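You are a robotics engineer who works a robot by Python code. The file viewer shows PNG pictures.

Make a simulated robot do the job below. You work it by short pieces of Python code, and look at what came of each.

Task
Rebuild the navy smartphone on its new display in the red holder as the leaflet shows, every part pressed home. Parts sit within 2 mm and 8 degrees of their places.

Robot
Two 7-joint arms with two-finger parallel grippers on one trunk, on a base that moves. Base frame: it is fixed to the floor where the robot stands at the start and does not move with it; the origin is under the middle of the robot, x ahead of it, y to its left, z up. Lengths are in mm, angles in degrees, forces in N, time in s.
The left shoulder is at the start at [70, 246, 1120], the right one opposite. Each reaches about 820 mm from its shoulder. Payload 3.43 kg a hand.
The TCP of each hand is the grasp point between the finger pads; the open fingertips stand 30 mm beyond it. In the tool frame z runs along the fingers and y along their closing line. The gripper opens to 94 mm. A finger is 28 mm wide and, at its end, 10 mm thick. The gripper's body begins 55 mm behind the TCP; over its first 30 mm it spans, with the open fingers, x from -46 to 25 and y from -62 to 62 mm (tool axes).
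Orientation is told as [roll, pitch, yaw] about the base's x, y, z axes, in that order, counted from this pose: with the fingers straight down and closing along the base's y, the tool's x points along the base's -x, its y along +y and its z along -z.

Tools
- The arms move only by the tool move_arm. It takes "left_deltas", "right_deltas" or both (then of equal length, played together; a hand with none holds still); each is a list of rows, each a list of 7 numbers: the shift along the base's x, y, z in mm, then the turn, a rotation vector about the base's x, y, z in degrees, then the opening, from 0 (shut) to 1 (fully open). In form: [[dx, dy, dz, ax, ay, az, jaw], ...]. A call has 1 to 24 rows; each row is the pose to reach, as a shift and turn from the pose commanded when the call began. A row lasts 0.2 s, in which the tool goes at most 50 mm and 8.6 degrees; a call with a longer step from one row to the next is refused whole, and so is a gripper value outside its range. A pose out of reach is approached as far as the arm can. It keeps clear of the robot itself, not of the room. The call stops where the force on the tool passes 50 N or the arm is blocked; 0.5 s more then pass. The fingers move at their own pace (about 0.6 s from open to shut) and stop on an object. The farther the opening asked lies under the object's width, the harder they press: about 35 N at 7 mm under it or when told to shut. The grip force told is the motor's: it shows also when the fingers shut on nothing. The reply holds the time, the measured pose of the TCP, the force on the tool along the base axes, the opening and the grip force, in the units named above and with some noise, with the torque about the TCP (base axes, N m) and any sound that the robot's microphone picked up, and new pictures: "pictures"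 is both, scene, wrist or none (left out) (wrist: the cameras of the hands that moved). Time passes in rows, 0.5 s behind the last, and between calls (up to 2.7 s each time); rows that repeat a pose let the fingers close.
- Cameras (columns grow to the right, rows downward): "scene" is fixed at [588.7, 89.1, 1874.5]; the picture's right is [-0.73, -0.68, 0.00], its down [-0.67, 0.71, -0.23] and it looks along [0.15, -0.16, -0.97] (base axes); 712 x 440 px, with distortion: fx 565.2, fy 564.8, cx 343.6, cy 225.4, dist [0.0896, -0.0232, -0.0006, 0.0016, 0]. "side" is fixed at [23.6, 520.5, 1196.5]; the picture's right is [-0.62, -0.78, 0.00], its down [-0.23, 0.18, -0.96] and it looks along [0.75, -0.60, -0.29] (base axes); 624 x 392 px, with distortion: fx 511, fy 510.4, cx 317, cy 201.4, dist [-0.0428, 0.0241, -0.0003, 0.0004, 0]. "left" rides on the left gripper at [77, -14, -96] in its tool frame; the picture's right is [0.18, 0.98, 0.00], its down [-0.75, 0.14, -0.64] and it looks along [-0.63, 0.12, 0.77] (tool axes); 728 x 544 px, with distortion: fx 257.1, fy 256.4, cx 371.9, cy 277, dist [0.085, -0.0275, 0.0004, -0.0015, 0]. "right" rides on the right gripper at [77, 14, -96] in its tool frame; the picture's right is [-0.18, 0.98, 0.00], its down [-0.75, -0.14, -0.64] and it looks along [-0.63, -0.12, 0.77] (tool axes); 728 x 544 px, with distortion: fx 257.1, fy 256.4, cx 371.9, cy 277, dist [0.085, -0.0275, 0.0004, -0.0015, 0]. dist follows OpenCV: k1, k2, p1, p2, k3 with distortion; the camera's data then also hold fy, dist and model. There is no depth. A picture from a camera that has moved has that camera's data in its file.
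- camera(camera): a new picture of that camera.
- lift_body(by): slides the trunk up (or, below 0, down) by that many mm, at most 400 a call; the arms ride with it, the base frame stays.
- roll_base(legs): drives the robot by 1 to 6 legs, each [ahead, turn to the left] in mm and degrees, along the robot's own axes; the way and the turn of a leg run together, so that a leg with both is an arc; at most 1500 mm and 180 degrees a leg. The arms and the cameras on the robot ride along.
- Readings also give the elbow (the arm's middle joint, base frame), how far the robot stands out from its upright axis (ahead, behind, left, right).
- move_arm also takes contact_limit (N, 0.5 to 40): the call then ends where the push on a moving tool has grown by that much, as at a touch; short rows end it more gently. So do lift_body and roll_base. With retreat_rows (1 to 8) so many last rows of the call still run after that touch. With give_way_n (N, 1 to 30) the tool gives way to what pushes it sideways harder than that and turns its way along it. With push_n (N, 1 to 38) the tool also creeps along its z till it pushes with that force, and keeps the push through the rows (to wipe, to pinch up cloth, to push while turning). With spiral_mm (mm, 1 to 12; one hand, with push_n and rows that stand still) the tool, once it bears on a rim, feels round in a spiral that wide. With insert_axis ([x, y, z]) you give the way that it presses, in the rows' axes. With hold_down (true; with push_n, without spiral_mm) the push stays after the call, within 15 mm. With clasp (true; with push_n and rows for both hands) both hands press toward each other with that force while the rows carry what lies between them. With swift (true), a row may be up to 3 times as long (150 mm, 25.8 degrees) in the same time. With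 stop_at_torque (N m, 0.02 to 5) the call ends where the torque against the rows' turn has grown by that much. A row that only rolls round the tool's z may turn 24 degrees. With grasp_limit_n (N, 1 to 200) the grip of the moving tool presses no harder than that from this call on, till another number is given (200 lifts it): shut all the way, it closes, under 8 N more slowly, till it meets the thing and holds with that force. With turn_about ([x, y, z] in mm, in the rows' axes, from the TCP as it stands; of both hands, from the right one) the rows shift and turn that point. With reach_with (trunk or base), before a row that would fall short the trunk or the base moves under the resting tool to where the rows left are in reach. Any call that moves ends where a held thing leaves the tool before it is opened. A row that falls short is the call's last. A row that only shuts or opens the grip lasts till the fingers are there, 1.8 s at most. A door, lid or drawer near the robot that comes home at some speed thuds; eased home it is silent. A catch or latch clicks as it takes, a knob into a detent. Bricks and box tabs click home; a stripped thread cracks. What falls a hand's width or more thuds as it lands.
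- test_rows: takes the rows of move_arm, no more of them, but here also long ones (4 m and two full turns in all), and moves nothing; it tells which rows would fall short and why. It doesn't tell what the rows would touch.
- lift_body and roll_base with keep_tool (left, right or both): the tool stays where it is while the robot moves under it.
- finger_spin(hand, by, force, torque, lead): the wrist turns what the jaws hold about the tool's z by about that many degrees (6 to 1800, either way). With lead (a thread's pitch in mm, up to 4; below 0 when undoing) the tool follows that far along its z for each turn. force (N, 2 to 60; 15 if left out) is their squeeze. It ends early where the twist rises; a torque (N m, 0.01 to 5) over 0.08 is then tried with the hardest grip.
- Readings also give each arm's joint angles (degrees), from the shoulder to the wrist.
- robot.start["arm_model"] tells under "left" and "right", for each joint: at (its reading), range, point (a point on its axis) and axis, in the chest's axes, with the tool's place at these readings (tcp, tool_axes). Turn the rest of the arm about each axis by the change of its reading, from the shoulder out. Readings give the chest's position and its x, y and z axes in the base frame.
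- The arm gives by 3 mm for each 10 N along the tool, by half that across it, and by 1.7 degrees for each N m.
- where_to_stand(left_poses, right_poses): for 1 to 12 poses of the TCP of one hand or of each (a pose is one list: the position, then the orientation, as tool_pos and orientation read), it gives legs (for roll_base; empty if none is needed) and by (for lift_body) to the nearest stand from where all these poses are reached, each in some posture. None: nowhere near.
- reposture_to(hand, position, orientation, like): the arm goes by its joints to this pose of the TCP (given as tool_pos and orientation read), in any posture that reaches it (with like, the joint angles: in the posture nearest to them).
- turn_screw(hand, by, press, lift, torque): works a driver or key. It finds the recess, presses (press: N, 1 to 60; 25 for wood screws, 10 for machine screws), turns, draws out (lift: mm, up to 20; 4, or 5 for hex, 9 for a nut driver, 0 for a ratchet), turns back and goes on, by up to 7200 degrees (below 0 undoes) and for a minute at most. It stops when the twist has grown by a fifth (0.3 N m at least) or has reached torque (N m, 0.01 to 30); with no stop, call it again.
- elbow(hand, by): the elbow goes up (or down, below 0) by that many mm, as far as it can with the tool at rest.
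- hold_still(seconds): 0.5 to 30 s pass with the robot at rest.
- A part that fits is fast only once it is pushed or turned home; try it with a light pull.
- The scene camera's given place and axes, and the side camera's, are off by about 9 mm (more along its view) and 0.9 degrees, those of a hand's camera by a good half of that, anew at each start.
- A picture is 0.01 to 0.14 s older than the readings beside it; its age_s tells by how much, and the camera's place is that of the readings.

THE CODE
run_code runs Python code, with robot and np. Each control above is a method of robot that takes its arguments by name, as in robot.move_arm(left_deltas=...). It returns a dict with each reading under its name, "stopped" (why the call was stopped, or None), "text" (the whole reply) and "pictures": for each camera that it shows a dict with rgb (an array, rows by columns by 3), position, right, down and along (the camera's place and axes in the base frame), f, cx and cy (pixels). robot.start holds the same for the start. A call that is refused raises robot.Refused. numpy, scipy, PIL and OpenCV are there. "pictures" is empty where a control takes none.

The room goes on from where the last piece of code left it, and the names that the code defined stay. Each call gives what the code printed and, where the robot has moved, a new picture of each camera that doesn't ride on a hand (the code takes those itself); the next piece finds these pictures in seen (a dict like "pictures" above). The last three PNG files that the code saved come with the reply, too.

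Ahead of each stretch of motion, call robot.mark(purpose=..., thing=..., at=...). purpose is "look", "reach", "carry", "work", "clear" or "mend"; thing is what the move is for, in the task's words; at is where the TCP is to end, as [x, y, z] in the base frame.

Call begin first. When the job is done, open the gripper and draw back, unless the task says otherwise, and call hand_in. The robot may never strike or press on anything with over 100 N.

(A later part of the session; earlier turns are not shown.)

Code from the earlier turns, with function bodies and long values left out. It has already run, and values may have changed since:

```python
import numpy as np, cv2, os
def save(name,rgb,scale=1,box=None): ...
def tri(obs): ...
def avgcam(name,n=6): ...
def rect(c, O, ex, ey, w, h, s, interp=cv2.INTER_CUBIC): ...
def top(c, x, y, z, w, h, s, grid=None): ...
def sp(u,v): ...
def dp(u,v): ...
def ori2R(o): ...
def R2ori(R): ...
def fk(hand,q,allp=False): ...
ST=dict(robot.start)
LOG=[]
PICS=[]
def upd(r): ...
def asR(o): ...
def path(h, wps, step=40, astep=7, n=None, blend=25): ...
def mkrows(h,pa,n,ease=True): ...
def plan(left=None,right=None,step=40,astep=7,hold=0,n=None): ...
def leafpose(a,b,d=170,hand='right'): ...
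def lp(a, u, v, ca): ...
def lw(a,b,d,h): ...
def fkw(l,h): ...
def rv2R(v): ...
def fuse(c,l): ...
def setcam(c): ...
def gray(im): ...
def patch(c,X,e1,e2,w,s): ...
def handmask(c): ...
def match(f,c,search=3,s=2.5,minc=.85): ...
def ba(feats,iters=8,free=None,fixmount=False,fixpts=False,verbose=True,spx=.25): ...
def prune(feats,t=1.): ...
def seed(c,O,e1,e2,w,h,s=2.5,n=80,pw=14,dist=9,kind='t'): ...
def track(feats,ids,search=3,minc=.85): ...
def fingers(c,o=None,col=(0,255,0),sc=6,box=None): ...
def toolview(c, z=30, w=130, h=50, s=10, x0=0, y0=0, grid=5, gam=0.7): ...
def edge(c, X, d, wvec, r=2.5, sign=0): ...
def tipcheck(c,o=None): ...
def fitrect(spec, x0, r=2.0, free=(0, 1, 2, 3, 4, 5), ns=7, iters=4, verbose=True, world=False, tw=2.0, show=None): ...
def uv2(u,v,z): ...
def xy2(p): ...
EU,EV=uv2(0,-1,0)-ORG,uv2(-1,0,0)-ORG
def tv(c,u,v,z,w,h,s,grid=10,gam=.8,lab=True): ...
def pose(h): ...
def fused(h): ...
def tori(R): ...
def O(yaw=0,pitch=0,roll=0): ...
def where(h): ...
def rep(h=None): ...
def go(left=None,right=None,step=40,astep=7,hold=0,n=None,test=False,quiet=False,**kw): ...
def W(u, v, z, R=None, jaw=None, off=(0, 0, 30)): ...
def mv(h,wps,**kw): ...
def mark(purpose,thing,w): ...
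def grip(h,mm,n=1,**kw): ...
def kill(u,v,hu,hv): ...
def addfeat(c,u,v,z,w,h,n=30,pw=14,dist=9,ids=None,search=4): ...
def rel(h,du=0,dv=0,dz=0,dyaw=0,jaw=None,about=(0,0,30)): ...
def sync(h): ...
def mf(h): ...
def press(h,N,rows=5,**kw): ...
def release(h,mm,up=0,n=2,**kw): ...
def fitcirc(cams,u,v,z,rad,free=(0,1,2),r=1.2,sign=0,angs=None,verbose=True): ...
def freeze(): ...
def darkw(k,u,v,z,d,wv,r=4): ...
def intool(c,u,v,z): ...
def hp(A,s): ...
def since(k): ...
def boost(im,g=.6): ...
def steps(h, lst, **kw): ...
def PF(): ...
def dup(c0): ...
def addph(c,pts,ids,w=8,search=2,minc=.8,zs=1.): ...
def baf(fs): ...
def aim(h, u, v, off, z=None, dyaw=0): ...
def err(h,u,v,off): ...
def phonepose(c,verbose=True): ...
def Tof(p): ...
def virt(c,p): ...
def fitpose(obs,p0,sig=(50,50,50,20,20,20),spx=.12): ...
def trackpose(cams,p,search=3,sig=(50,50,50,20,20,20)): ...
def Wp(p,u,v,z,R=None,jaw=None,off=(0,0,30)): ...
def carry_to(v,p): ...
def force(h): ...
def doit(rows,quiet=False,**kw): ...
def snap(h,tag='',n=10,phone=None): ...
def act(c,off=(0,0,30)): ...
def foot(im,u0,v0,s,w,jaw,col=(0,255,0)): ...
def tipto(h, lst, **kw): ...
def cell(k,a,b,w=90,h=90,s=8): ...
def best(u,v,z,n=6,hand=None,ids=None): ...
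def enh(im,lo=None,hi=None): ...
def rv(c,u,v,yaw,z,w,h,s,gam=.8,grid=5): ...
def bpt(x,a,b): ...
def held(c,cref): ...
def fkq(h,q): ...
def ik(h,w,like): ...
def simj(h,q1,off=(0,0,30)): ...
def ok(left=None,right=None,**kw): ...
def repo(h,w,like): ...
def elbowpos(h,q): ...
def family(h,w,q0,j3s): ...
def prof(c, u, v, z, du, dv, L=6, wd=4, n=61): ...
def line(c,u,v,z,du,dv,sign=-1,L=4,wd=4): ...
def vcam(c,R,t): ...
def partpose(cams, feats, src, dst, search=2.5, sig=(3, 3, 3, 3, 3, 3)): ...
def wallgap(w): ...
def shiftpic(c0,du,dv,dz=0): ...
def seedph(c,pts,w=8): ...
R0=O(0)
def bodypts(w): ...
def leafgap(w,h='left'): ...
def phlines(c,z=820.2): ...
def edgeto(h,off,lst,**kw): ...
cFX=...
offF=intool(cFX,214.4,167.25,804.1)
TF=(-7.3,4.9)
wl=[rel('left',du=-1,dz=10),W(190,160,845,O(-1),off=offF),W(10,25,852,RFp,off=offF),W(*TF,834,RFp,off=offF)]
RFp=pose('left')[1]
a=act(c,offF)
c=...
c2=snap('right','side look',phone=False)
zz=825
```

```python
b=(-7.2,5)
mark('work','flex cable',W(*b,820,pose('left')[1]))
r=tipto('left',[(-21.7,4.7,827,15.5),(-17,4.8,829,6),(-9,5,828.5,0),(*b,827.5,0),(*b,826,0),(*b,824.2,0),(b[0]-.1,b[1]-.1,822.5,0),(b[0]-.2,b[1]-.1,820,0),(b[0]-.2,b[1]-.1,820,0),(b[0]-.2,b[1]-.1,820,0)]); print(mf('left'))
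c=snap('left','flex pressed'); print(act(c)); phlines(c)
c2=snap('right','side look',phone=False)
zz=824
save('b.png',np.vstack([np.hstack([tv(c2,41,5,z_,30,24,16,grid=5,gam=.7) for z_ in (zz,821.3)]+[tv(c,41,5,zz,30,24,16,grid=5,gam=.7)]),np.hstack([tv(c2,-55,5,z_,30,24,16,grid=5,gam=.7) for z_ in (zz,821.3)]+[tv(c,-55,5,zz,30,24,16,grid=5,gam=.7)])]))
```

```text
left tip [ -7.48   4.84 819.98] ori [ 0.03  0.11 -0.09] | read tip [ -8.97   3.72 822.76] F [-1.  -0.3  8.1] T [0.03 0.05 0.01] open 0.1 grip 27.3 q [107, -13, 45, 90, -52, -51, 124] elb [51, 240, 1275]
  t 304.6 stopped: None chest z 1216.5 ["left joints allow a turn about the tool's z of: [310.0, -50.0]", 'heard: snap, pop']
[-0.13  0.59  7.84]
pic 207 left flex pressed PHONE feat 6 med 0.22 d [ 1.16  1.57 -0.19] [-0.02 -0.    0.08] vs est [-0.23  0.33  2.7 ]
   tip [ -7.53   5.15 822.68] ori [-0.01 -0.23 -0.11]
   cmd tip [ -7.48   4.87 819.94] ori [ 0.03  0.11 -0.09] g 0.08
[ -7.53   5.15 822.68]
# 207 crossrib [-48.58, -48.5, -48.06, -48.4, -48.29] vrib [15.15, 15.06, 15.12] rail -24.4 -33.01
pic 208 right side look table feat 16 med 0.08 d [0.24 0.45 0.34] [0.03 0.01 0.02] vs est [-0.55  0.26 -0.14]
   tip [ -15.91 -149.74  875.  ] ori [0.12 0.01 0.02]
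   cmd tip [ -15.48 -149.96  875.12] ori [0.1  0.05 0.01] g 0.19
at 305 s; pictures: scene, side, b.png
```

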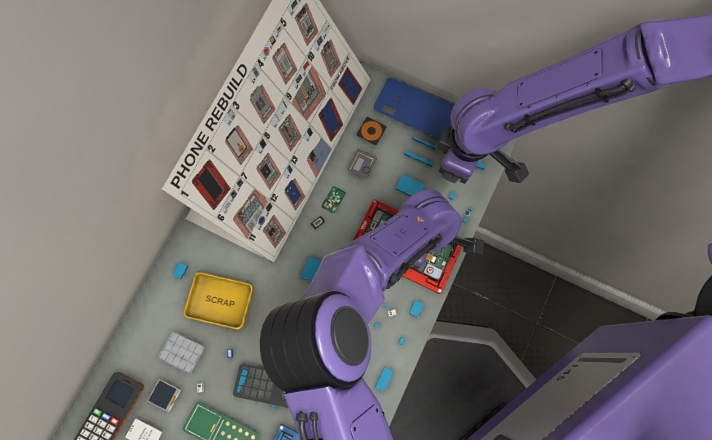

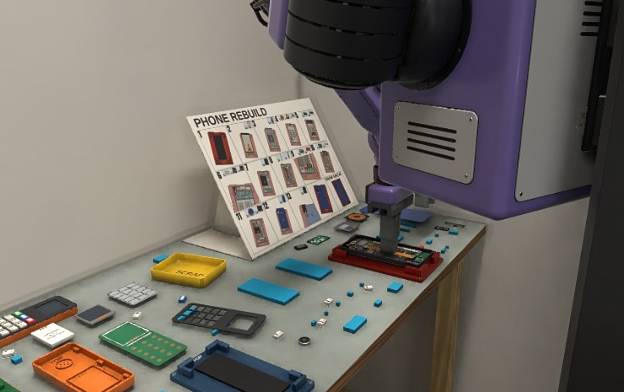

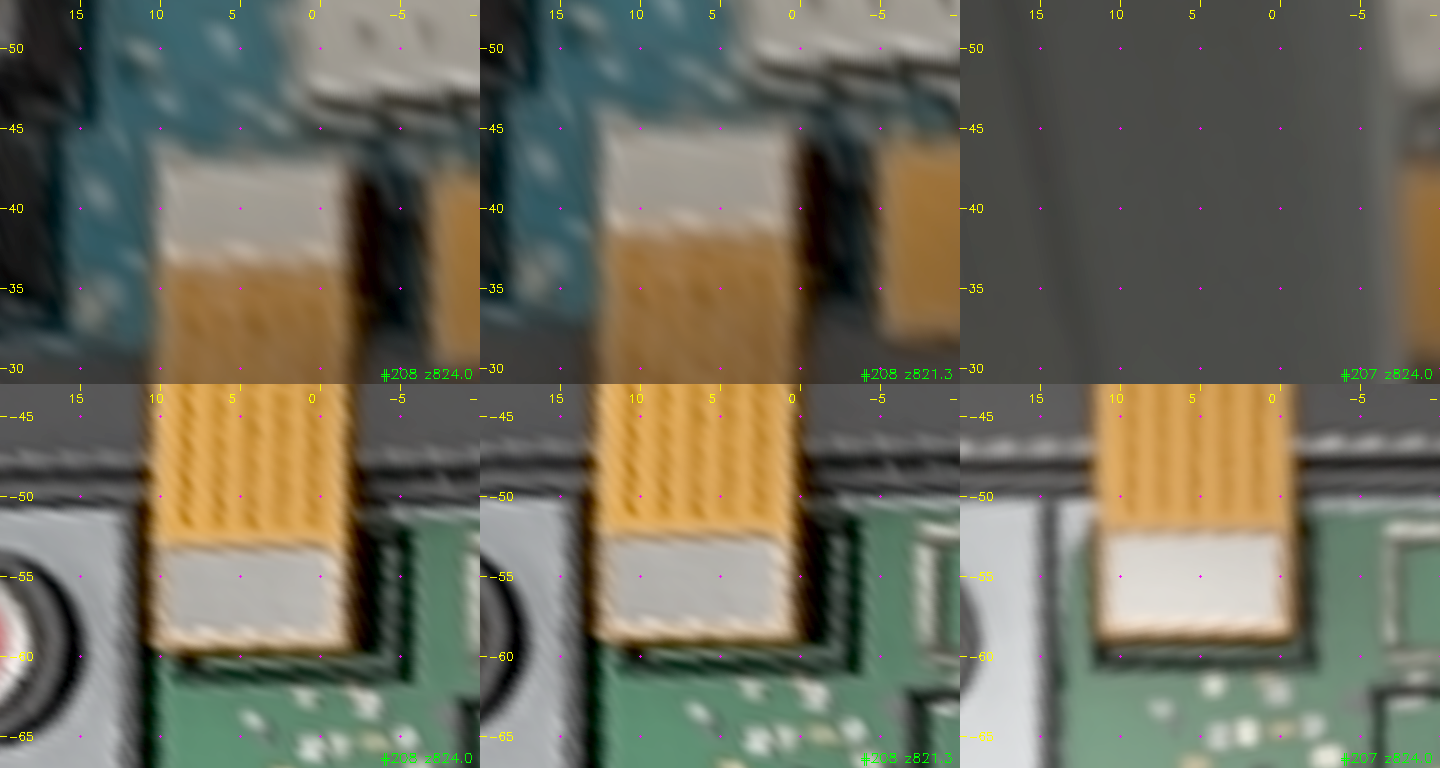

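```python
r=tipto('left',[(-7.4,5,823.5,0),(-7.4,5,828,0)])
c=snap('left','flex check'); print(act(c)); phlines(c)
c2=snap('right','side look',phone=False)
zz=824
save('b.png',np.vstack([np.hstack([tv(c2,41,5,z_,30,24,16,grid=5,gam=.7) for z_ in (zz,821.3)]+[tv(c,41,5,zz,30,24,16,grid=5,gam=.7)]),np.hstack([tv(c2,-55,5,z_,30,24,16,grid=5,gam=.7) for z_ in (zz,821.3)]+[tv(c,-55,5,zz,30,24,16,grid=5,gam=.7)])]))
def shiftof(ca,cb,u,v,z,w=10,h=10,s=8,m=3):
    A=rect(ca,uv2(u,v,z),EU,EV,w,h,s).astype(np.float32); B=rect(cb,uv2(u,v,z),EU,EV,w+2*m,h+2*m,s).astype(np.float32)
    Rr=cv2.matchTemplate(B,A,cv2.TM_CCOEFF_NORMED); _,mx,_,(x,y)=cv2.minMaxLoc(Rr)
    fx=fy=0
    if 0<x<Rr.shape[1]-1: fx=(Rr[y,x-1]-Rr[y,x+1])/(2*(Rr[y,x-1]-2*mx+Rr[y,x+1]))
    if 0<y<Rr.shape[0]-1: fy=(Rr[y-1,x]-Rr[y+1,x])/(2*(Rr[y-1,x]-2*mx+Rr[y+1,x]))
    return [round(float(-(y+fy-m*s)/s),2),round(float(-(x+fx-m*s)/s),2),round(float(mx),2)]
pts=dict(flexnear=(-55,4.5,824),flexfar=(40,4.5,824),batt=(-35,-15,823),batt2=(12,-15,823),tab=(41,-11,823),coaxn=(-55,-28.5,821),coaxf=(39,-29,821),can=(57,-12,822.6),motor=(-58,25.5,821.5),subb=(-56,-12,821),silver=(42,26,825),gold=(57,26,826))
for ref in (194,206,208): print(ref,{k:shiftof(PICS[ref],c2,*p) for k,p in pts.items()})
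```

```text
left tip [ -7.44   4.94 828.05] ori [ 0.03  0.07 -0.09] | read tip [ -8.44   3.73 829.07] F [-1.5  0.4  0.7] T [-0.01 -0.01  0.03] open 0.1 grip 27.9 q [108, -13, 45, 90, -52, -51, 124] elb [51, 241, 1282]
  t 305.5 stopped: None chest z 1218.2 ["left joints allow a turn about the tool's z of: [310.0, -60.0]"]
pic 209 left flex check PHONE feat 5 med 0.20 d [ 0.54  0.92 -0.38] [-0.   -0.   -0.04] vs est [-0.7  -0.24  0.41]
   tip [ -7.98   4.7  828.47] ori [ 0.03 -0.23 -0.12]
   cmd tip [ -7.61   4.86 828.18] ori [ 0.03 -0.02 -0.1 ] g 0.32
[ -7.98   4.7  828.47]
# 209 crossrib [-48.52, -48.47, -48.6, -48.44, -48.3] vrib [15.01, 14.97, 15.03] rail -24.66 -33.39
pic 210 right side look table feat 16 med 0.09 d [ 0.73  0.49 -0.61] [-0.01  0.03 -0.02] vs est [-0.13  0.1   0.08]
   tip [ -15.63 -149.85  875.2 ] ori [ 0.11  0.09 -0.01]
   cmd tip [ -15.51 -149.94  875.13] ori [0.1  0.06 0.  ] g 0.16
194 {'flexnear': [-0.6, 3.0, 0.37], 'flexfar': [3.0, 2.73, 0.69], 'batt': [0.02, 0.11, 0.99], 'batt2': [0.09, 0.12, 0.94], 'tab': [0.09, -0.02, 0.93], 'coaxn': [-0.02, 0.03, 0.99], 'coaxf': [-0.15, 0.01, 0.89], 'can': [0.27, 0.07, 0.88], 'motor': [0.01, 0.17, 0.98], 'subb': [0.05, 0.22, 0.96], 'silver': [-0.06, 0.03, 0.95], 'gold': [-0.1, -0.0, 0.96]}
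206 {'flexnear': [-0.36, -1.02, 0.99], 'flexfar': [-0.99, -0.94, 0.97], 'batt': [0.02, 0.12, 0.75], 'batt2': [-0.02, 0.08, 0.98], 'tab': [0.02, 0.06, 0.97], 'coaxn': [0.02, -0.03, 0.99], 'coaxf': [-0.06, -0.04, 0.98], 'can': [-0.04, 0.13, 0.95], 'motor': [-0.01, 0.11, 0.98], 'subb': [0.01, 0.27, 0.89], 'silver': [-0.02, 0.0, 0.98], 'gold': [-0.01, 0.02, 0.98]}
208 {'flexnear': [0.1, 0.65, 0.98], 'flexfar': [0.33, 0.21, 0.99], 'batt': [0.15, 0.44, 0.98], 'batt2': [0.26, 0.37, 0.95], 'tab': [0.27, 0.25, 0.96], 'coaxn': [0.12, 0.48, 0.99], 'coaxf': [0.36, 0.42, 0.99], 'can': [0.3, 0.4, 0.95], 'motor': [0.12, 0.55, 0.98], 'subb': [0.1, 0.57, 0.9], 'silver': [0.31, 0.36, 0.98], 'gold': [0.3, 0.32, 0.98]}
at 305 s; pictures: scene, side, b.png
```

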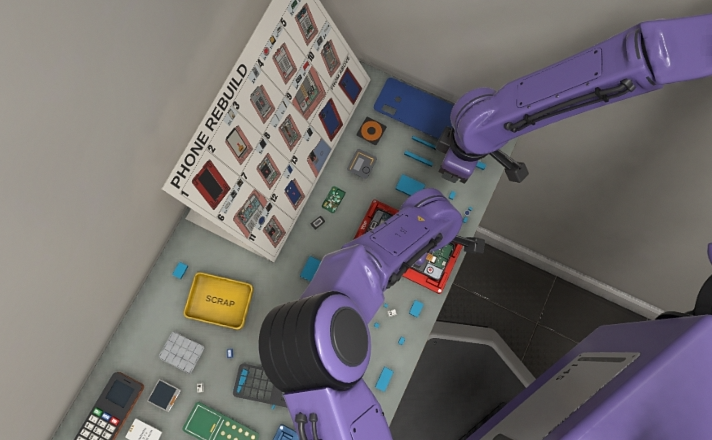

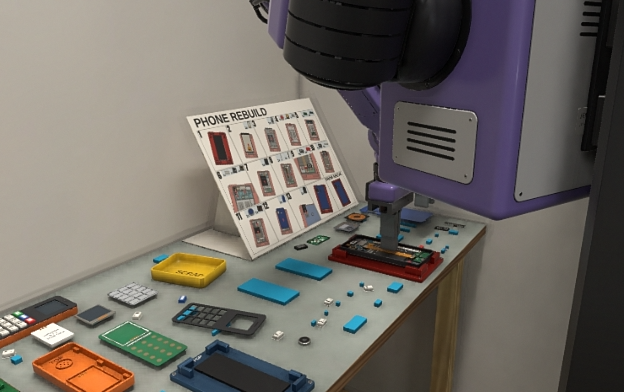

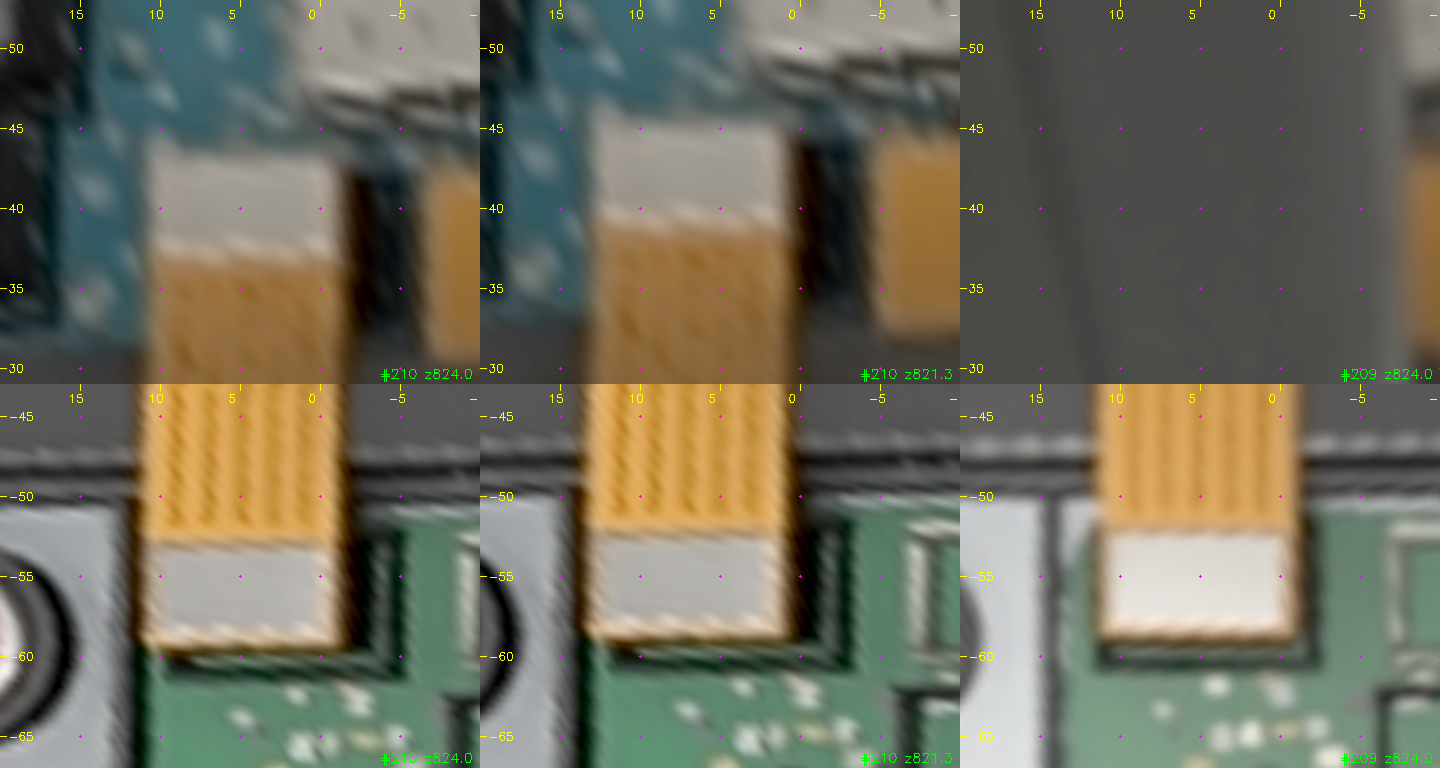

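```python
import inspect
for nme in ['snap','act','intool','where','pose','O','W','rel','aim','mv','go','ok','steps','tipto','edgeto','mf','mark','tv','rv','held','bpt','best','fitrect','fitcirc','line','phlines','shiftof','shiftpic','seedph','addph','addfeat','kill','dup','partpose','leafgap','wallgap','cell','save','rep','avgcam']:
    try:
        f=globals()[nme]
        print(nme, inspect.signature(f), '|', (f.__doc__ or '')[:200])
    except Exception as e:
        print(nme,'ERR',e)
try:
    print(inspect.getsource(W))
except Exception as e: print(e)
print(where('left')); print(where('right'))
```

```text
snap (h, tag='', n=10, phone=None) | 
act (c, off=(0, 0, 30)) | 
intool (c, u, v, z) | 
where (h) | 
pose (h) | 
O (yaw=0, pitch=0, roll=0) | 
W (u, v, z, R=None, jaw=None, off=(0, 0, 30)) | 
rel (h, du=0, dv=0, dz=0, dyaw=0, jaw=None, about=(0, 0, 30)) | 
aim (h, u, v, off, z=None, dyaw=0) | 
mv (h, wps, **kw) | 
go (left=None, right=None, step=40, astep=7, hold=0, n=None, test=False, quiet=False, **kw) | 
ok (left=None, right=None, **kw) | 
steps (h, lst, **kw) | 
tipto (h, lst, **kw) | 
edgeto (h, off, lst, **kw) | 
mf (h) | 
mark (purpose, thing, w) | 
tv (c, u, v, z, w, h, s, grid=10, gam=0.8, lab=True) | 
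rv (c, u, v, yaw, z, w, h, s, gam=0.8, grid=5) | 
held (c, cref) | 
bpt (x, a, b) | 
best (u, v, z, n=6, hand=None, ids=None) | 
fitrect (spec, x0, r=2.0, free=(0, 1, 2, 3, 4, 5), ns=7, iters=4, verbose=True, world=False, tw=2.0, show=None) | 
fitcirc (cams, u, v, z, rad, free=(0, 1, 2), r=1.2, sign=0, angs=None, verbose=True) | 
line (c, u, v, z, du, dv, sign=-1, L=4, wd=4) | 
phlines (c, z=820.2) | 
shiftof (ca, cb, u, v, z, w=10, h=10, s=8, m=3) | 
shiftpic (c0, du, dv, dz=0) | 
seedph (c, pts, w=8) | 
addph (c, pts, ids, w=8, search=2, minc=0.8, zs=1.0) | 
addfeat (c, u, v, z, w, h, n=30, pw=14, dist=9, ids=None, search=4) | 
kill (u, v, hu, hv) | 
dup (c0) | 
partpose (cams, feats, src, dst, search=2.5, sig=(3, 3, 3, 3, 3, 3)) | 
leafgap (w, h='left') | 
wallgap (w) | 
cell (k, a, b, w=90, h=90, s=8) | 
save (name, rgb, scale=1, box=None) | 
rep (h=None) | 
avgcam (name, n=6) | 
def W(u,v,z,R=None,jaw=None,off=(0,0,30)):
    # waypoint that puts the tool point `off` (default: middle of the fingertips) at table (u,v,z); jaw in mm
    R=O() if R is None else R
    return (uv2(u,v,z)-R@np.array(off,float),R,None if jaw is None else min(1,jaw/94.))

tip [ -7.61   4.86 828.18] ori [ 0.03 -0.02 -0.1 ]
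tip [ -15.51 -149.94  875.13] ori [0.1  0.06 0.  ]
at 305 s; pictures: none, as the robot has not moved
```

```python
def grid_(ims,nc):
    h=max(i.shape[0] for i in ims); w=max(i.shape[1] for i in ims); nr=-(-len(ims)//nc); out=np.zeros((h*nr,w*nc,3),np.uint8)
    for k,i in enumerate(ims): out[(k//nc)*h:(k//nc)*h+i.shape[0],(k%nc)*w:(k%nc)*w+i.shape[1]]=i
    return out
save('a.png',grid_([cell(9,85,17,80,84,9),cell(9,165,17,80,84,9)],2))
save('b.png',grid_([cell(11,-157,102,80,84,7),cell(11,-75,102,80,84,7),cell(11,5,102,80,84,7),cell(186,-157,102,80,84,7),cell(186,-75,102,80,84,7),cell(186,5,102,80,84,7)],3))
save('c.png',PICS[210]['rgb'],2)
```

```text
at 305 s; pictures: a.png, b.png, c.png
```

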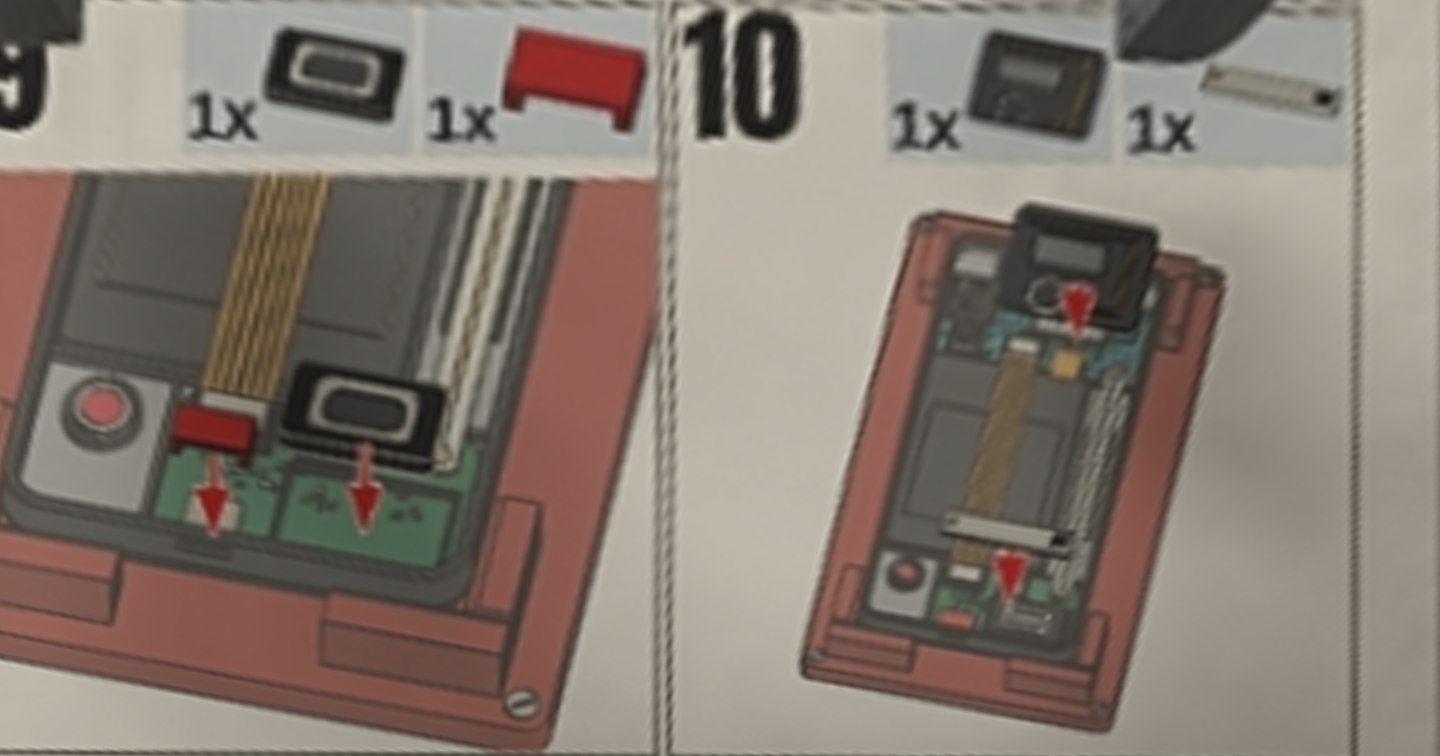

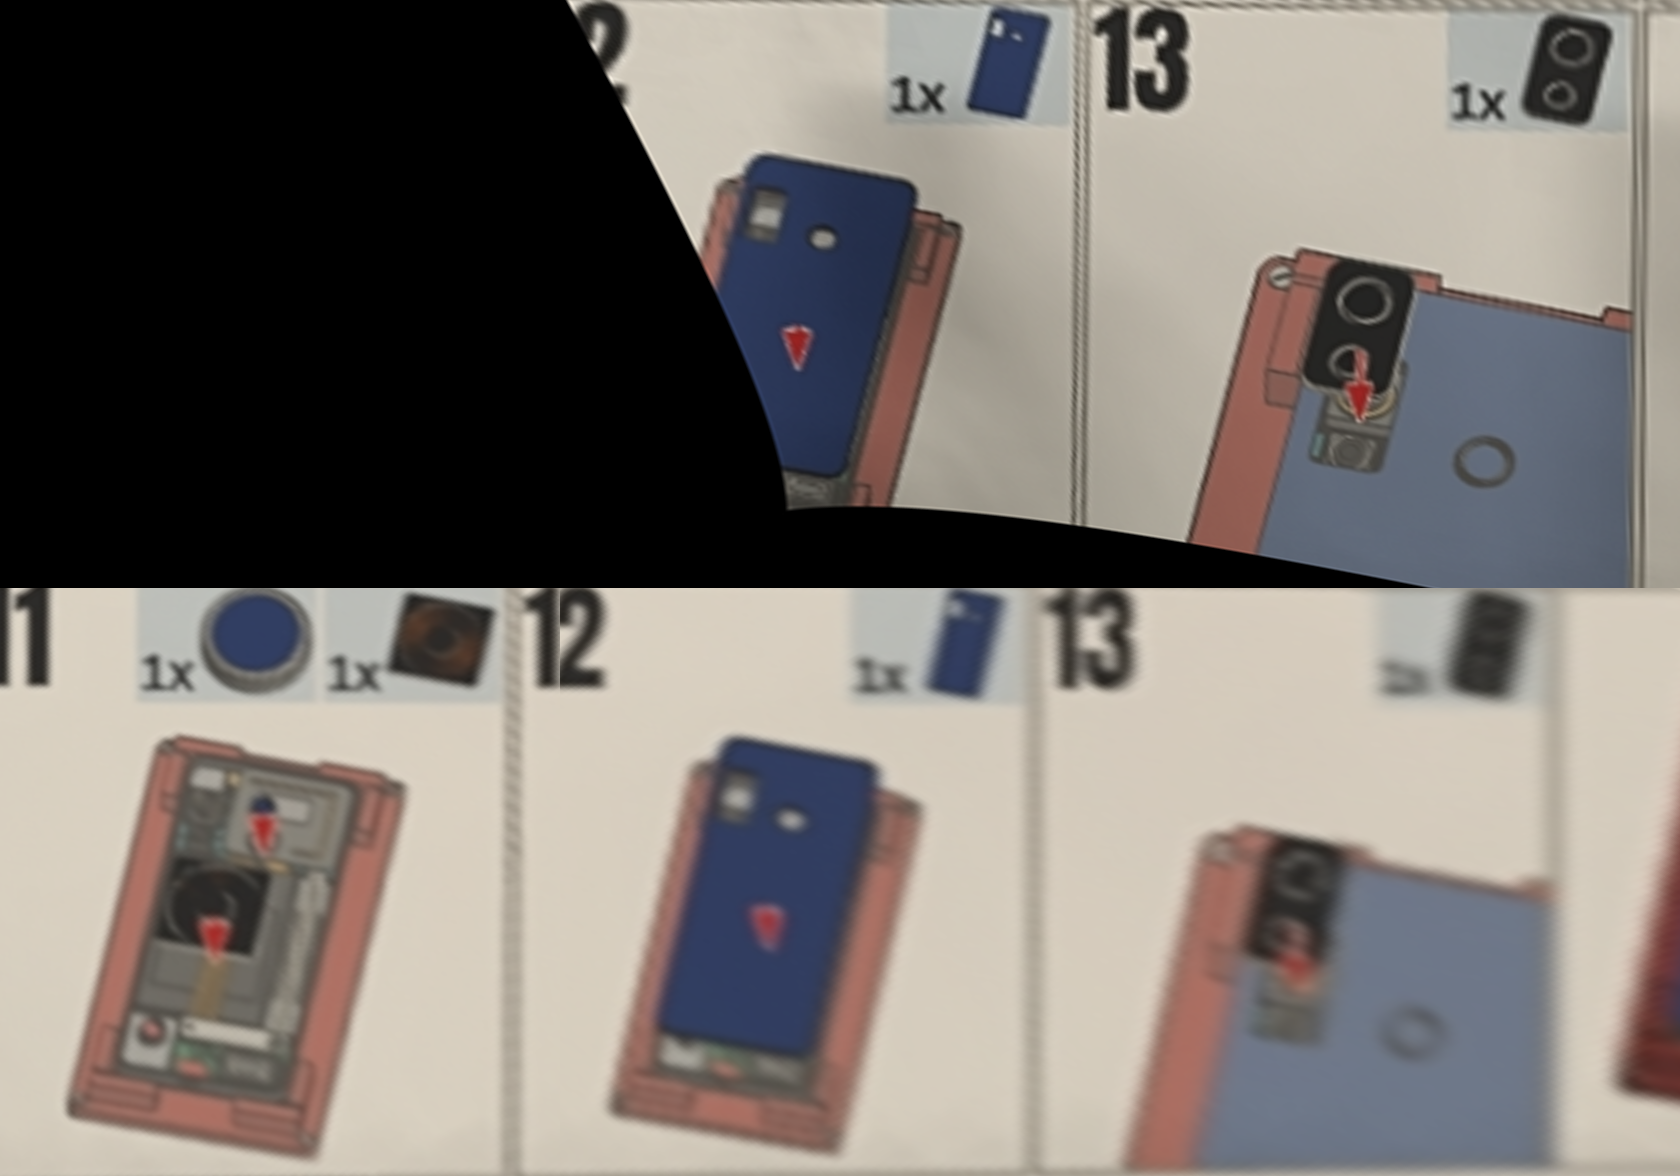

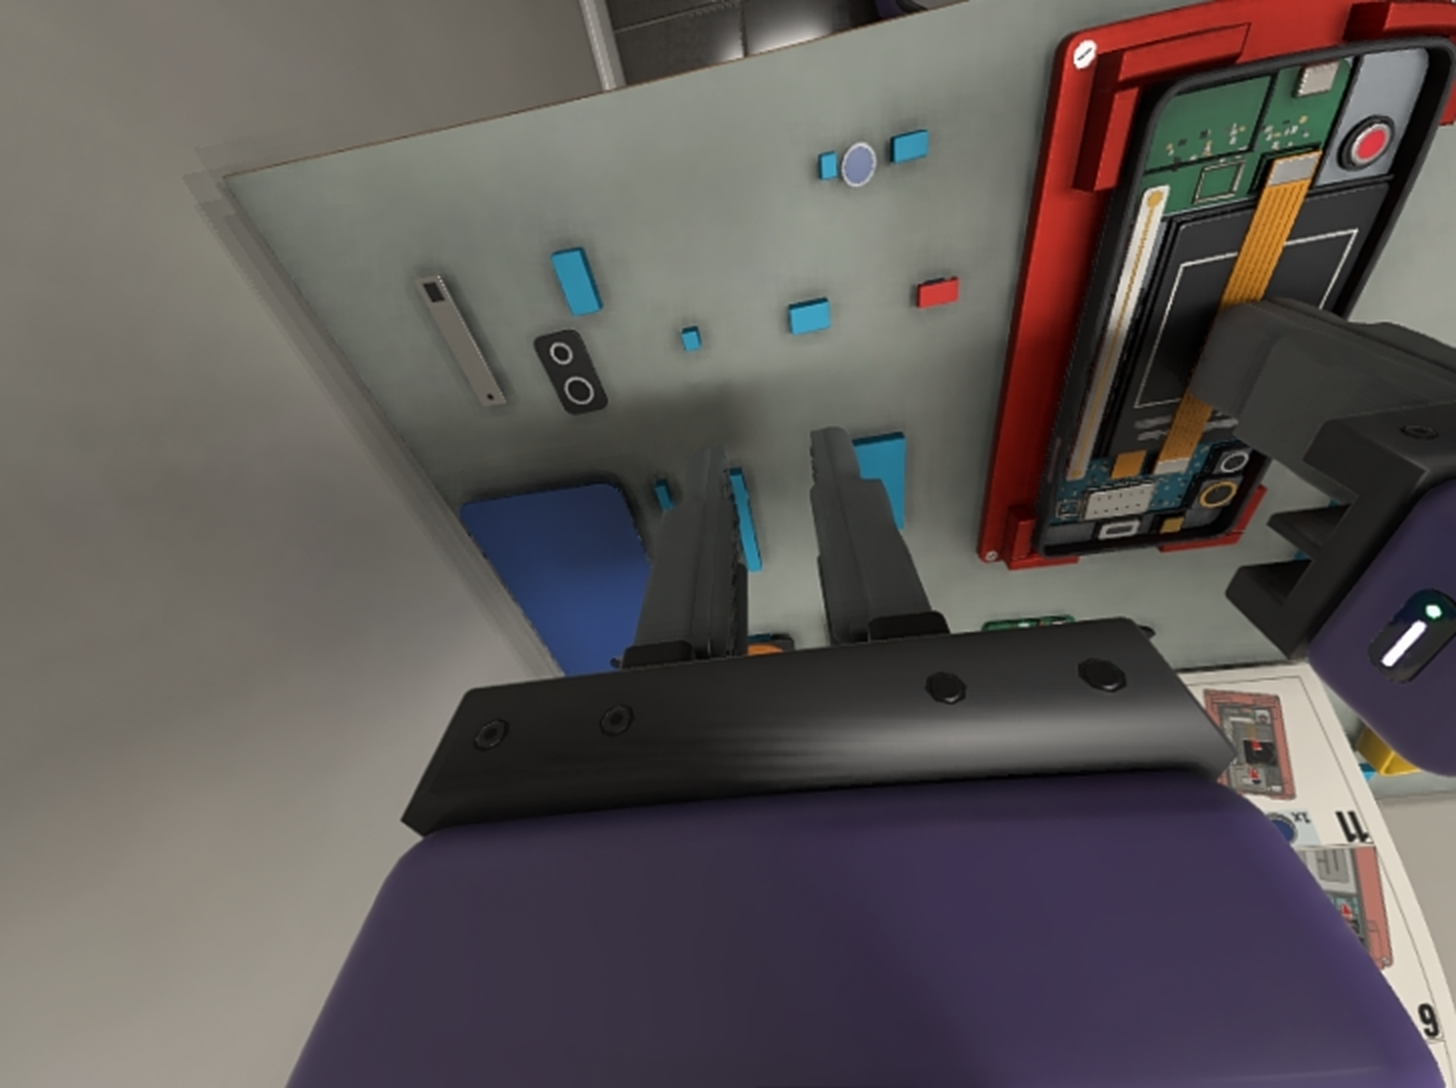

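```python
print(len(LOG))
for i,l in enumerate(LOG):
    t=l['text']
    s=[x for x in t.split('\n') if 'heard' in x or 'sound' in x]
    if s: print(i,l.get('time_s'),s)
print()
for l in LOG[-7:]:
    print(l.get('time_s'), xy2(np.array(l['left_tool_pos'])).round(2) if 'left_tool_pos' in l else None, l.get('left_contact_force'), l.get('left_ft_torque'), l.get('left_opening'), l.get('stopped'))
print(LOG[-1]['text'])
```

```text
175
20 36.5 ['heard: snap']
115 202.9 ['heard: snap']
127 225.9 ['heard: snap']
134 240.4 ['heard: snap']
143 255.0 ['heard: snap']
152 270.5 ['heard: snap']
162 284.5 ['heard: snap']
173 304.6 ['heard: snap, pop']

296.5 [199.97 167.13 830.8 ] [0.4, 0.1, -0.3] [0.02, 0.06, 0.0] 11.7 None
299.2 [-21.35   5.82 861.3 ] [0.5, 0.6, 0.0] [0.03, 0.03, -0.03] 11.7 None
301.2 [-22.96   5.08 852.3 ] [1.3, 1.5, 1.3] [0.0, -0.01, -0.02] 11.7 stopped in row 6 (left hand): the force on the tool changed by as much as was asked; the commanded pose now lies on the row's line, as far along as the tool got
301.8 [-22.69   6.25 851.5 ] [0.6, 1.3, 0.5] [0.02, 0.04, 0.01] 11.7 None
302.5 [-22.65   6.03 851.4 ] [-0.7, -0.6, -0.1] [-0.03, -0.02, 0.0] 15.7 None
304.6 [ -9.29   3.49 853.5 ] [-0.9, -0.6, 8.1] [0.01, 0.06, 0.01] 0.1 None
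305.5 [ -8.88   3.77 857.8 ] [-1.5, -0.1, 0.7] [-0.01, -0.01, 0.03] 0.1 None
time_s: 305.5
left_tool_pos: [634.5, -146.1, 857.8]
left_orientation: [0.0, -0.2, 17.9]
left_contact_force: [-1.5, -0.1, 0.7]
left_ft_torque: [-0.01, -0.01, 0.03]
left_opening: 0.1
left_grip_force: 27.9
left_joint angles: [107.7, -12.9, 44.9, 90.2, -51.6, -51.0, 124.2]
left_elbow: [617.9, 98.1, 1282.3]
right_tool_pos: [675.2, -295.5, 904.2]
right_orientation: [0.1, 0.0, 18.0]
right_contact_force: [0.1, 0.0, 0.0]
right_ft_torque: [0.03, 0.0, 0.0]
right_opening: 23.6
right_grip_force: 0.0
right_joint angles: [124.7, 31.4, 25.6, 111.9, -57.5, -48.2, 40.8]
right_elbow: [495.8, -439.8, 1337.7]
left joints allow a turn about the tool's z of: [310.0, -60.0]
trunk travel left (down, up): [-798.0, 42.0]
robot x, y, heading: [258.5, -19.3, -7.9]
stands out: [508.0, 272.0, 311.0, 462.0]
chest position: [259.3, -18.3, 1218.2]
chest axes: [[0.9905, -0.1376, 0.0002], [0.1376, 0.9905, 0.0], [-0.0002, 0.0, 1.0]]
at 305 s; pictures: none, as the robot has not moved
```

```python
cA=snap('left','flex_before_check'); cAr=avgcam('right',8)
w=W(-7.6,4.9,823.0,R0); mark('work','flex cable',w)
tipto('left',[(-7.6,4.9,825.0,0)])
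r=steps('left',[(0,0,0,0)]*8,push_n=5); rep('left')
```

```text
pic 211 left flex_before_check PHONE feat 5 med 0.20 d [ 0.54  0.92 -0.38] [-0.   -0.   -0.04] vs est [-0.48 -0.17  0.28]
   tip [ -7.98   4.7  828.47] ori [ 0.03 -0.23 -0.12]
   cmd tip [ -7.7    4.82 828.25] ori [ 0.03 -0.08 -0.11] g 0.24
left tip [ -7.62   4.88 825.02] ori [ 0.04 -0.09 -0.11] | read tip [ -8.67   4.12 825.85] F [ 0.4 -0.4 -0.6] T [0.05 0.03 0.  ] open 0.1 grip 27.2 q [107, -13, 45, 90, -52, -51, 124] elb [50, 239, 1281]
  t 306.0 stopped: None chest z 1218.2 ["left joints allow a turn about the tool's z of: [310.0, -50.0]"]
left tip [ -8.41   4.16 822.58] ori [ 0.09 -0.17 -0.12] | read tip [ -8.48   4.28 824.14] F [-0.4  0.7  4. ] T [ 0.02  0.03 -0.02] open 0.1 grip 27.0 q [107, -13, 44, 90, -52, -50, 124] elb [47, 237, 1277]
  t 307.8 stopped: None chest z 1218.2 ["left joints allow a turn about the tool's z of: [310.0, -50.0]"]
left tip [ -8.41   4.16 822.58] ori [ 0.09 -0.17 -0.12] | read tip [ -8.48   4.28 824.14] F [-0.4  0.7  4. ] T [ 0.02  0.03 -0.02] open 0.1 grip 27.0 q [107, -13, 44, 90, -52, -50, 124] elb [47, 237, 1277]
  t 307.8 stopped: None chest z 1218.2 ["left joints allow a turn about the tool's z of: [310.0, -50.0]"]
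at 308 s; pictures: scene, side
```

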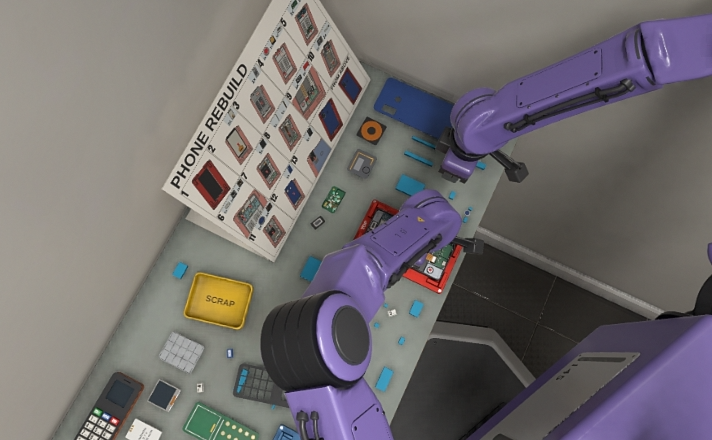

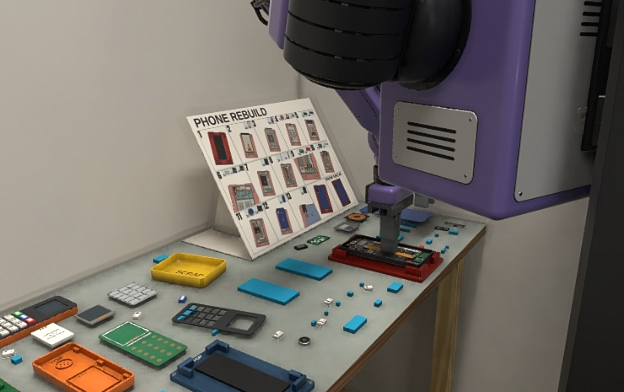

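```python
cB=snap('left','flex_loaded'); cBr=snap('right','flex_loaded_r')
for i in list(range(148,175))+[len(LOG)-1]:
    l=LOG[i]
    for h in ('left','right'):
        F=l[h+'_contact_force']
        if abs(F[2])>1.2: print(i,h,l['time_s'],(xy2(np.array(l[h+'_tool_pos']))-[0,0,30]).round(2),l[h+'_orientation'],F,l[h+'_opening'])
print(ST['text'][:600])
save('a.png',grid_([tv(cA,-45,0,823.5,70,60,10),tv(cB,-45,0,823.5,70,60,10)],2))
save('b.png',cBr['rgb'],5,(500,10,728,300))
```

```text
pic 212 left flex_loaded PHONE feat 6 med 0.23 d [ 0.72  1.42 -1.15] [-0.02 -0.01  0.07] vs est [0.55 1.38 0.28]
   tip [ -7.85   5.55 822.86] ori [ 0.09 -0.2  -0.07]
   cmd tip [ -8.02   4.96 821.78] ori [ 0.09 -0.17 -0.12] g 0.62
pic 213 right flex_loaded_r table feat 16 med 0.10 d [ 0.13  0.74 -0.96] [-0.03  0.07 -0.01] vs est [-0.15  0.14 -0.11]
   tip [ -15.67 -149.81  875.02] ori [ 0.08  0.07 -0.01]
   cmd tip [ -15.53 -149.93  875.11] ori [0.09 0.06 0.  ] g 0.14
152 right 270.5 [ -5.56   8.16 822.2 ] [-0.2, 0.0, 18.1] [-1.6, -0.9, 11.0] 0.4
159 right 280.9 [ -7.06 -24.67 824.9 ] [-7.9, 0.3, 18.2] [1.1, 0.3, 2.0] 6.1
160 right 281.7 [ -8.52 -23.99 825.  ] [-7.9, 0.3, 18.2] [0.1, 0.4, 1.5] 8.4
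162 right 284.5 [ -8.95 -26.27 821.2 ] [12.6, -0.2, 17.8] [0.1, 0.1, 3.9] 0.0
164 left 288.1 [266.73 175.25 803.7 ] [-35.0, 0.2, 20.4] [1.8, 1.4, 2.5] 0.0
165 left 291.0 [158.12 175.86 802.5 ] [-35.2, 0.0, 20.5] [1.2, 0.0, 3.9] 0.0
170 left 301.2 [-22.96   5.08 822.3 ] [-0.1, 0.3, 17.9] [1.3, 1.5, 1.3] 11.7
173 left 304.6 [ -9.29   3.49 823.5 ] [0.0, -0.2, 17.9] [-0.9, -0.6, 8.1] 0.1
176 left 307.8 [ -7.88   4.92 822.  ] [0.1, -0.2, 17.9] [-0.6, 0.5, 4.0] 0.1
time_s: 307.8
left_tool_pos: [635.1, -144.7, 852.0]
left_orientation: [0.1, -0.2, 17.9]
left_contact_force: [-0.6, 0.5, 4.0]
left_mean force: [-0.33, 0.64, 4.09]
left_ft_torque: [0.01, 0.03, -0.02]
left_opening: 0.1
left_grip_force: 27.0
left_joint angles: [107.2, -13.3, 44.4, 89.8, -51.8, -50.5, 124.0]
left_elbow: [616.3, 92.7, 1277.4]
right_tool_pos: [675.1, -294.8, 904.9]
right_orientation: [0.1, 0.0, 18.0]
right_contact_force: [-0.8, -0.3, -0.7]
right_mean force: [-0.08, 0.06, -0.07]
right_ft_torque: [0.0, 0.02, -0.02]
right_opening: 23.6
right_grip_force: 0.0
right_joint angles: [124.7, 3
at 308 s; pictures: a.png, b.png
```

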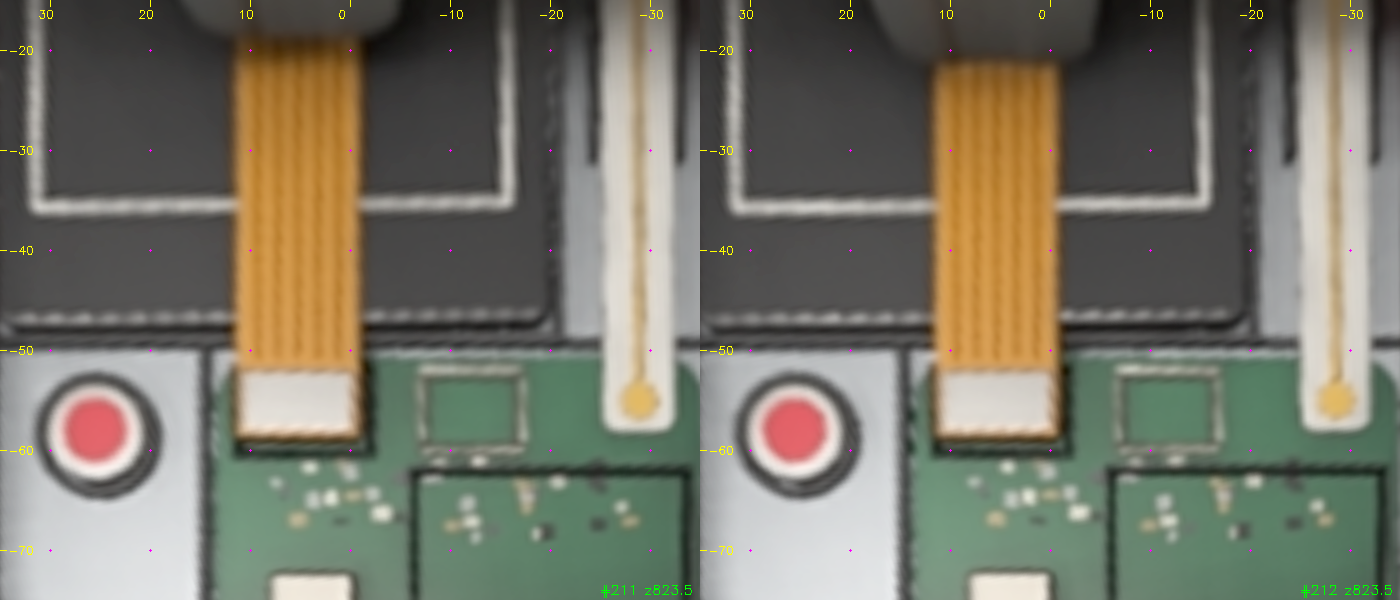

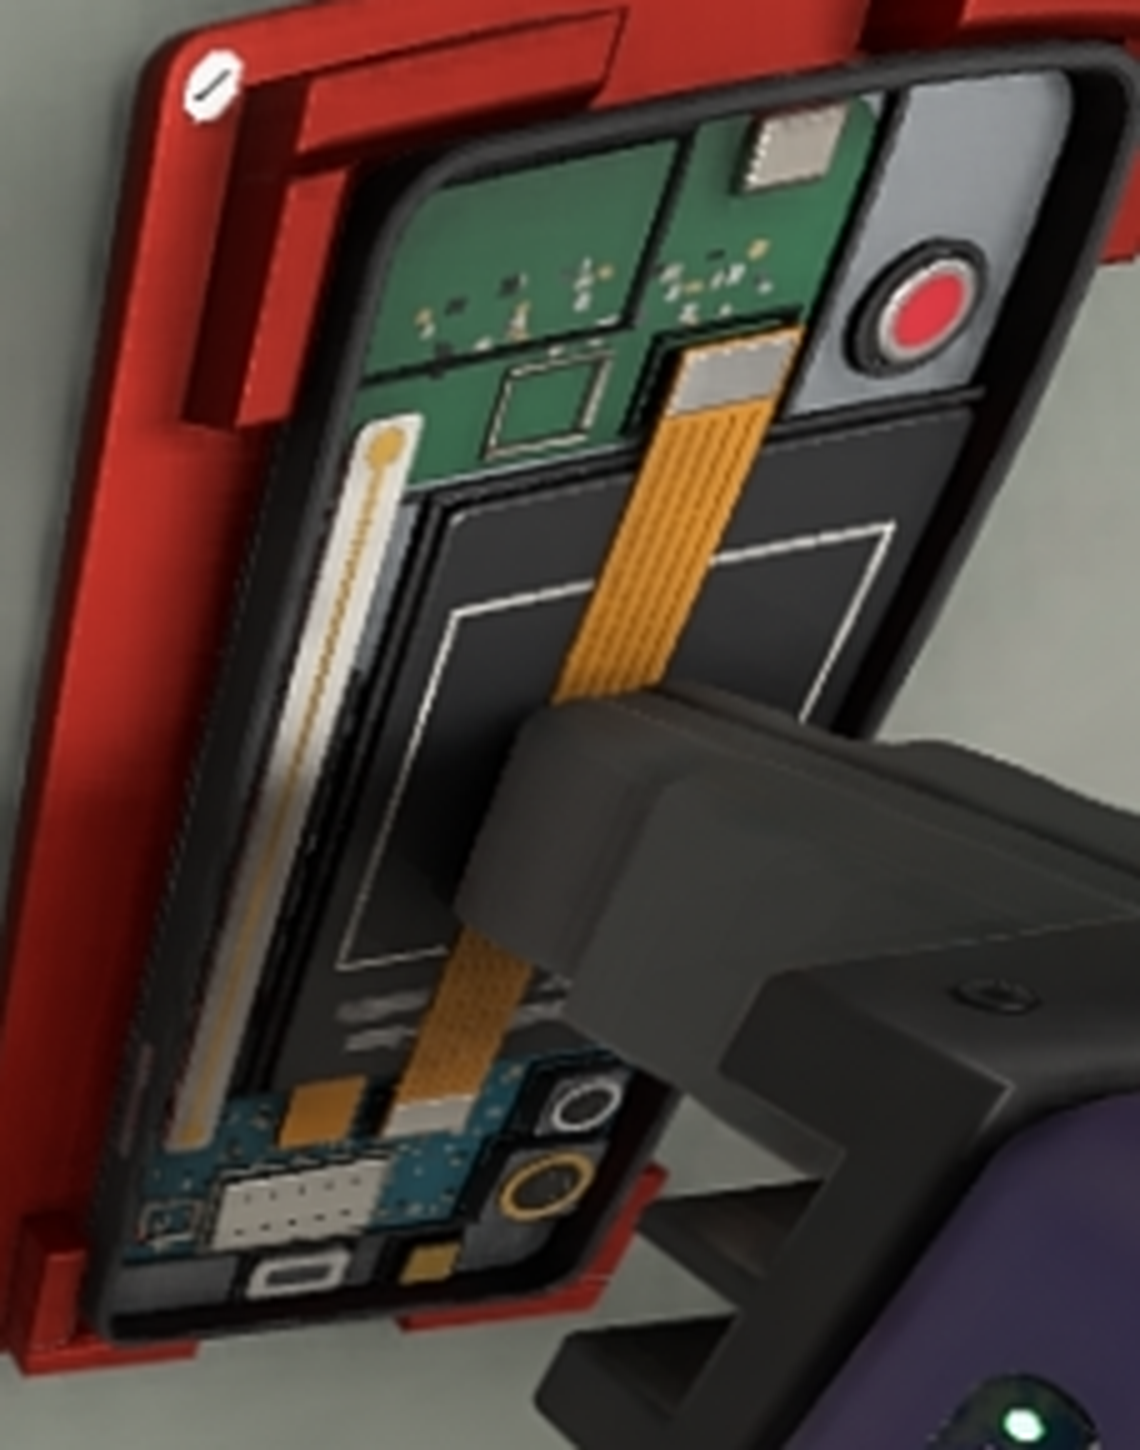

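```python
w=rel('left',0,-2,0.2); mark('work','flex cable',w)
r=steps('left',[(0,-.7,.1,0),(0,-1.4,.2,0),(0,-2.0,.2,0),(0,-2.0,.2,0),(0,-2.0,.2,0)]); print(mf('left'))
cC=snap('left','flex_pulled'); cCr=snap('right','flex_pulled_r')
for nm,(u,v,z) in dict(flexend=(-55,5,823.7),flexmid=(-35,5,823.7),batcorner=(-35,31,823.1),batcorner2=(-35,-16,823.1),coax=(-55,-29,823),motor=(-58,25.5,822),fence=(-55.4,-12,821.5)).items():
    print(nm,shiftof(cB,cC,u,v,z,12,12),shiftof(cBr,cCr,u,v,z,12,12))
print('flexfar',shiftof(cBr,cCr,41,5,823.7,12,12),'can',shiftof(cBr,cCr,57,-9,822.6,20,16))
```

```text
left tip [ -8.07   2.94 822.23] ori [ 0.09 -0.17 -0.12] | read tip [ -8.34   3.28 824.18] F [-0.7  2.2  3.3] T [ 0.06  0.01 -0.04] open 0.1 grip 27.5 q [107, -13, 44, 89, -51, -51, 124] elb [50, 236, 1275]
  t 308.9 stopped: None chest z 1218.2 ["left joints allow a turn about the tool's z of: [310.0, -50.0]", 'heard: pop']
[-0.71  2.08  3.36]
pic 214 left flex_pulled PHONE feat 5 med 0.28 d [ 0.91  1.07 -1.1 ] [-0.01 -0.01 -0.06] vs est [0.58 1.39 0.58]
   tip [ -7.5    4.37 822.81] ori [ 0.18 -0.15 -0.18]
   cmd tip [ -7.81   3.33 821.96] ori [ 0.09 -0.17 -0.12] g 0.39
pic 215 right flex_pulled_r table feat 16 med 0.08 d [ 0.15  0.68 -0.94] [-0.02  0.06 -0.01] vs est [-0.23  0.35  0.14]
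   tip [ -15.76 -149.59  875.25] ori [ 0.07  0.06 -0.01]
   cmd tip [ -15.56 -149.89  875.13] ori [ 0.09  0.06 -0.  ] g 0.12
flexend [0.24, -1.03, 1.0] [0.27, -0.94, 0.97]
flexmid [0.18, -1.03, 0.99] [-0.64, -0.97, 0.93]
batcorner [-0.0, -0.08, 0.99] [-0.0, 0.01, 0.99]
batcorner2 [-0.09, 0.01, 0.99] [0.0, -0.02, 0.99]
coax [0.11, -0.07, 0.99] [0.26, -0.13, 0.99]
motor [-0.01, -0.04, 0.99] [0.0, 0.01, 0.99]
fence [0.04, -0.56, 0.86] [0.15, -0.63, 0.91]
flexfar [0.17, -0.65, 0.98] can [0.37, -0.36, 0.95]
at 309 s; pictures: scene, side
```

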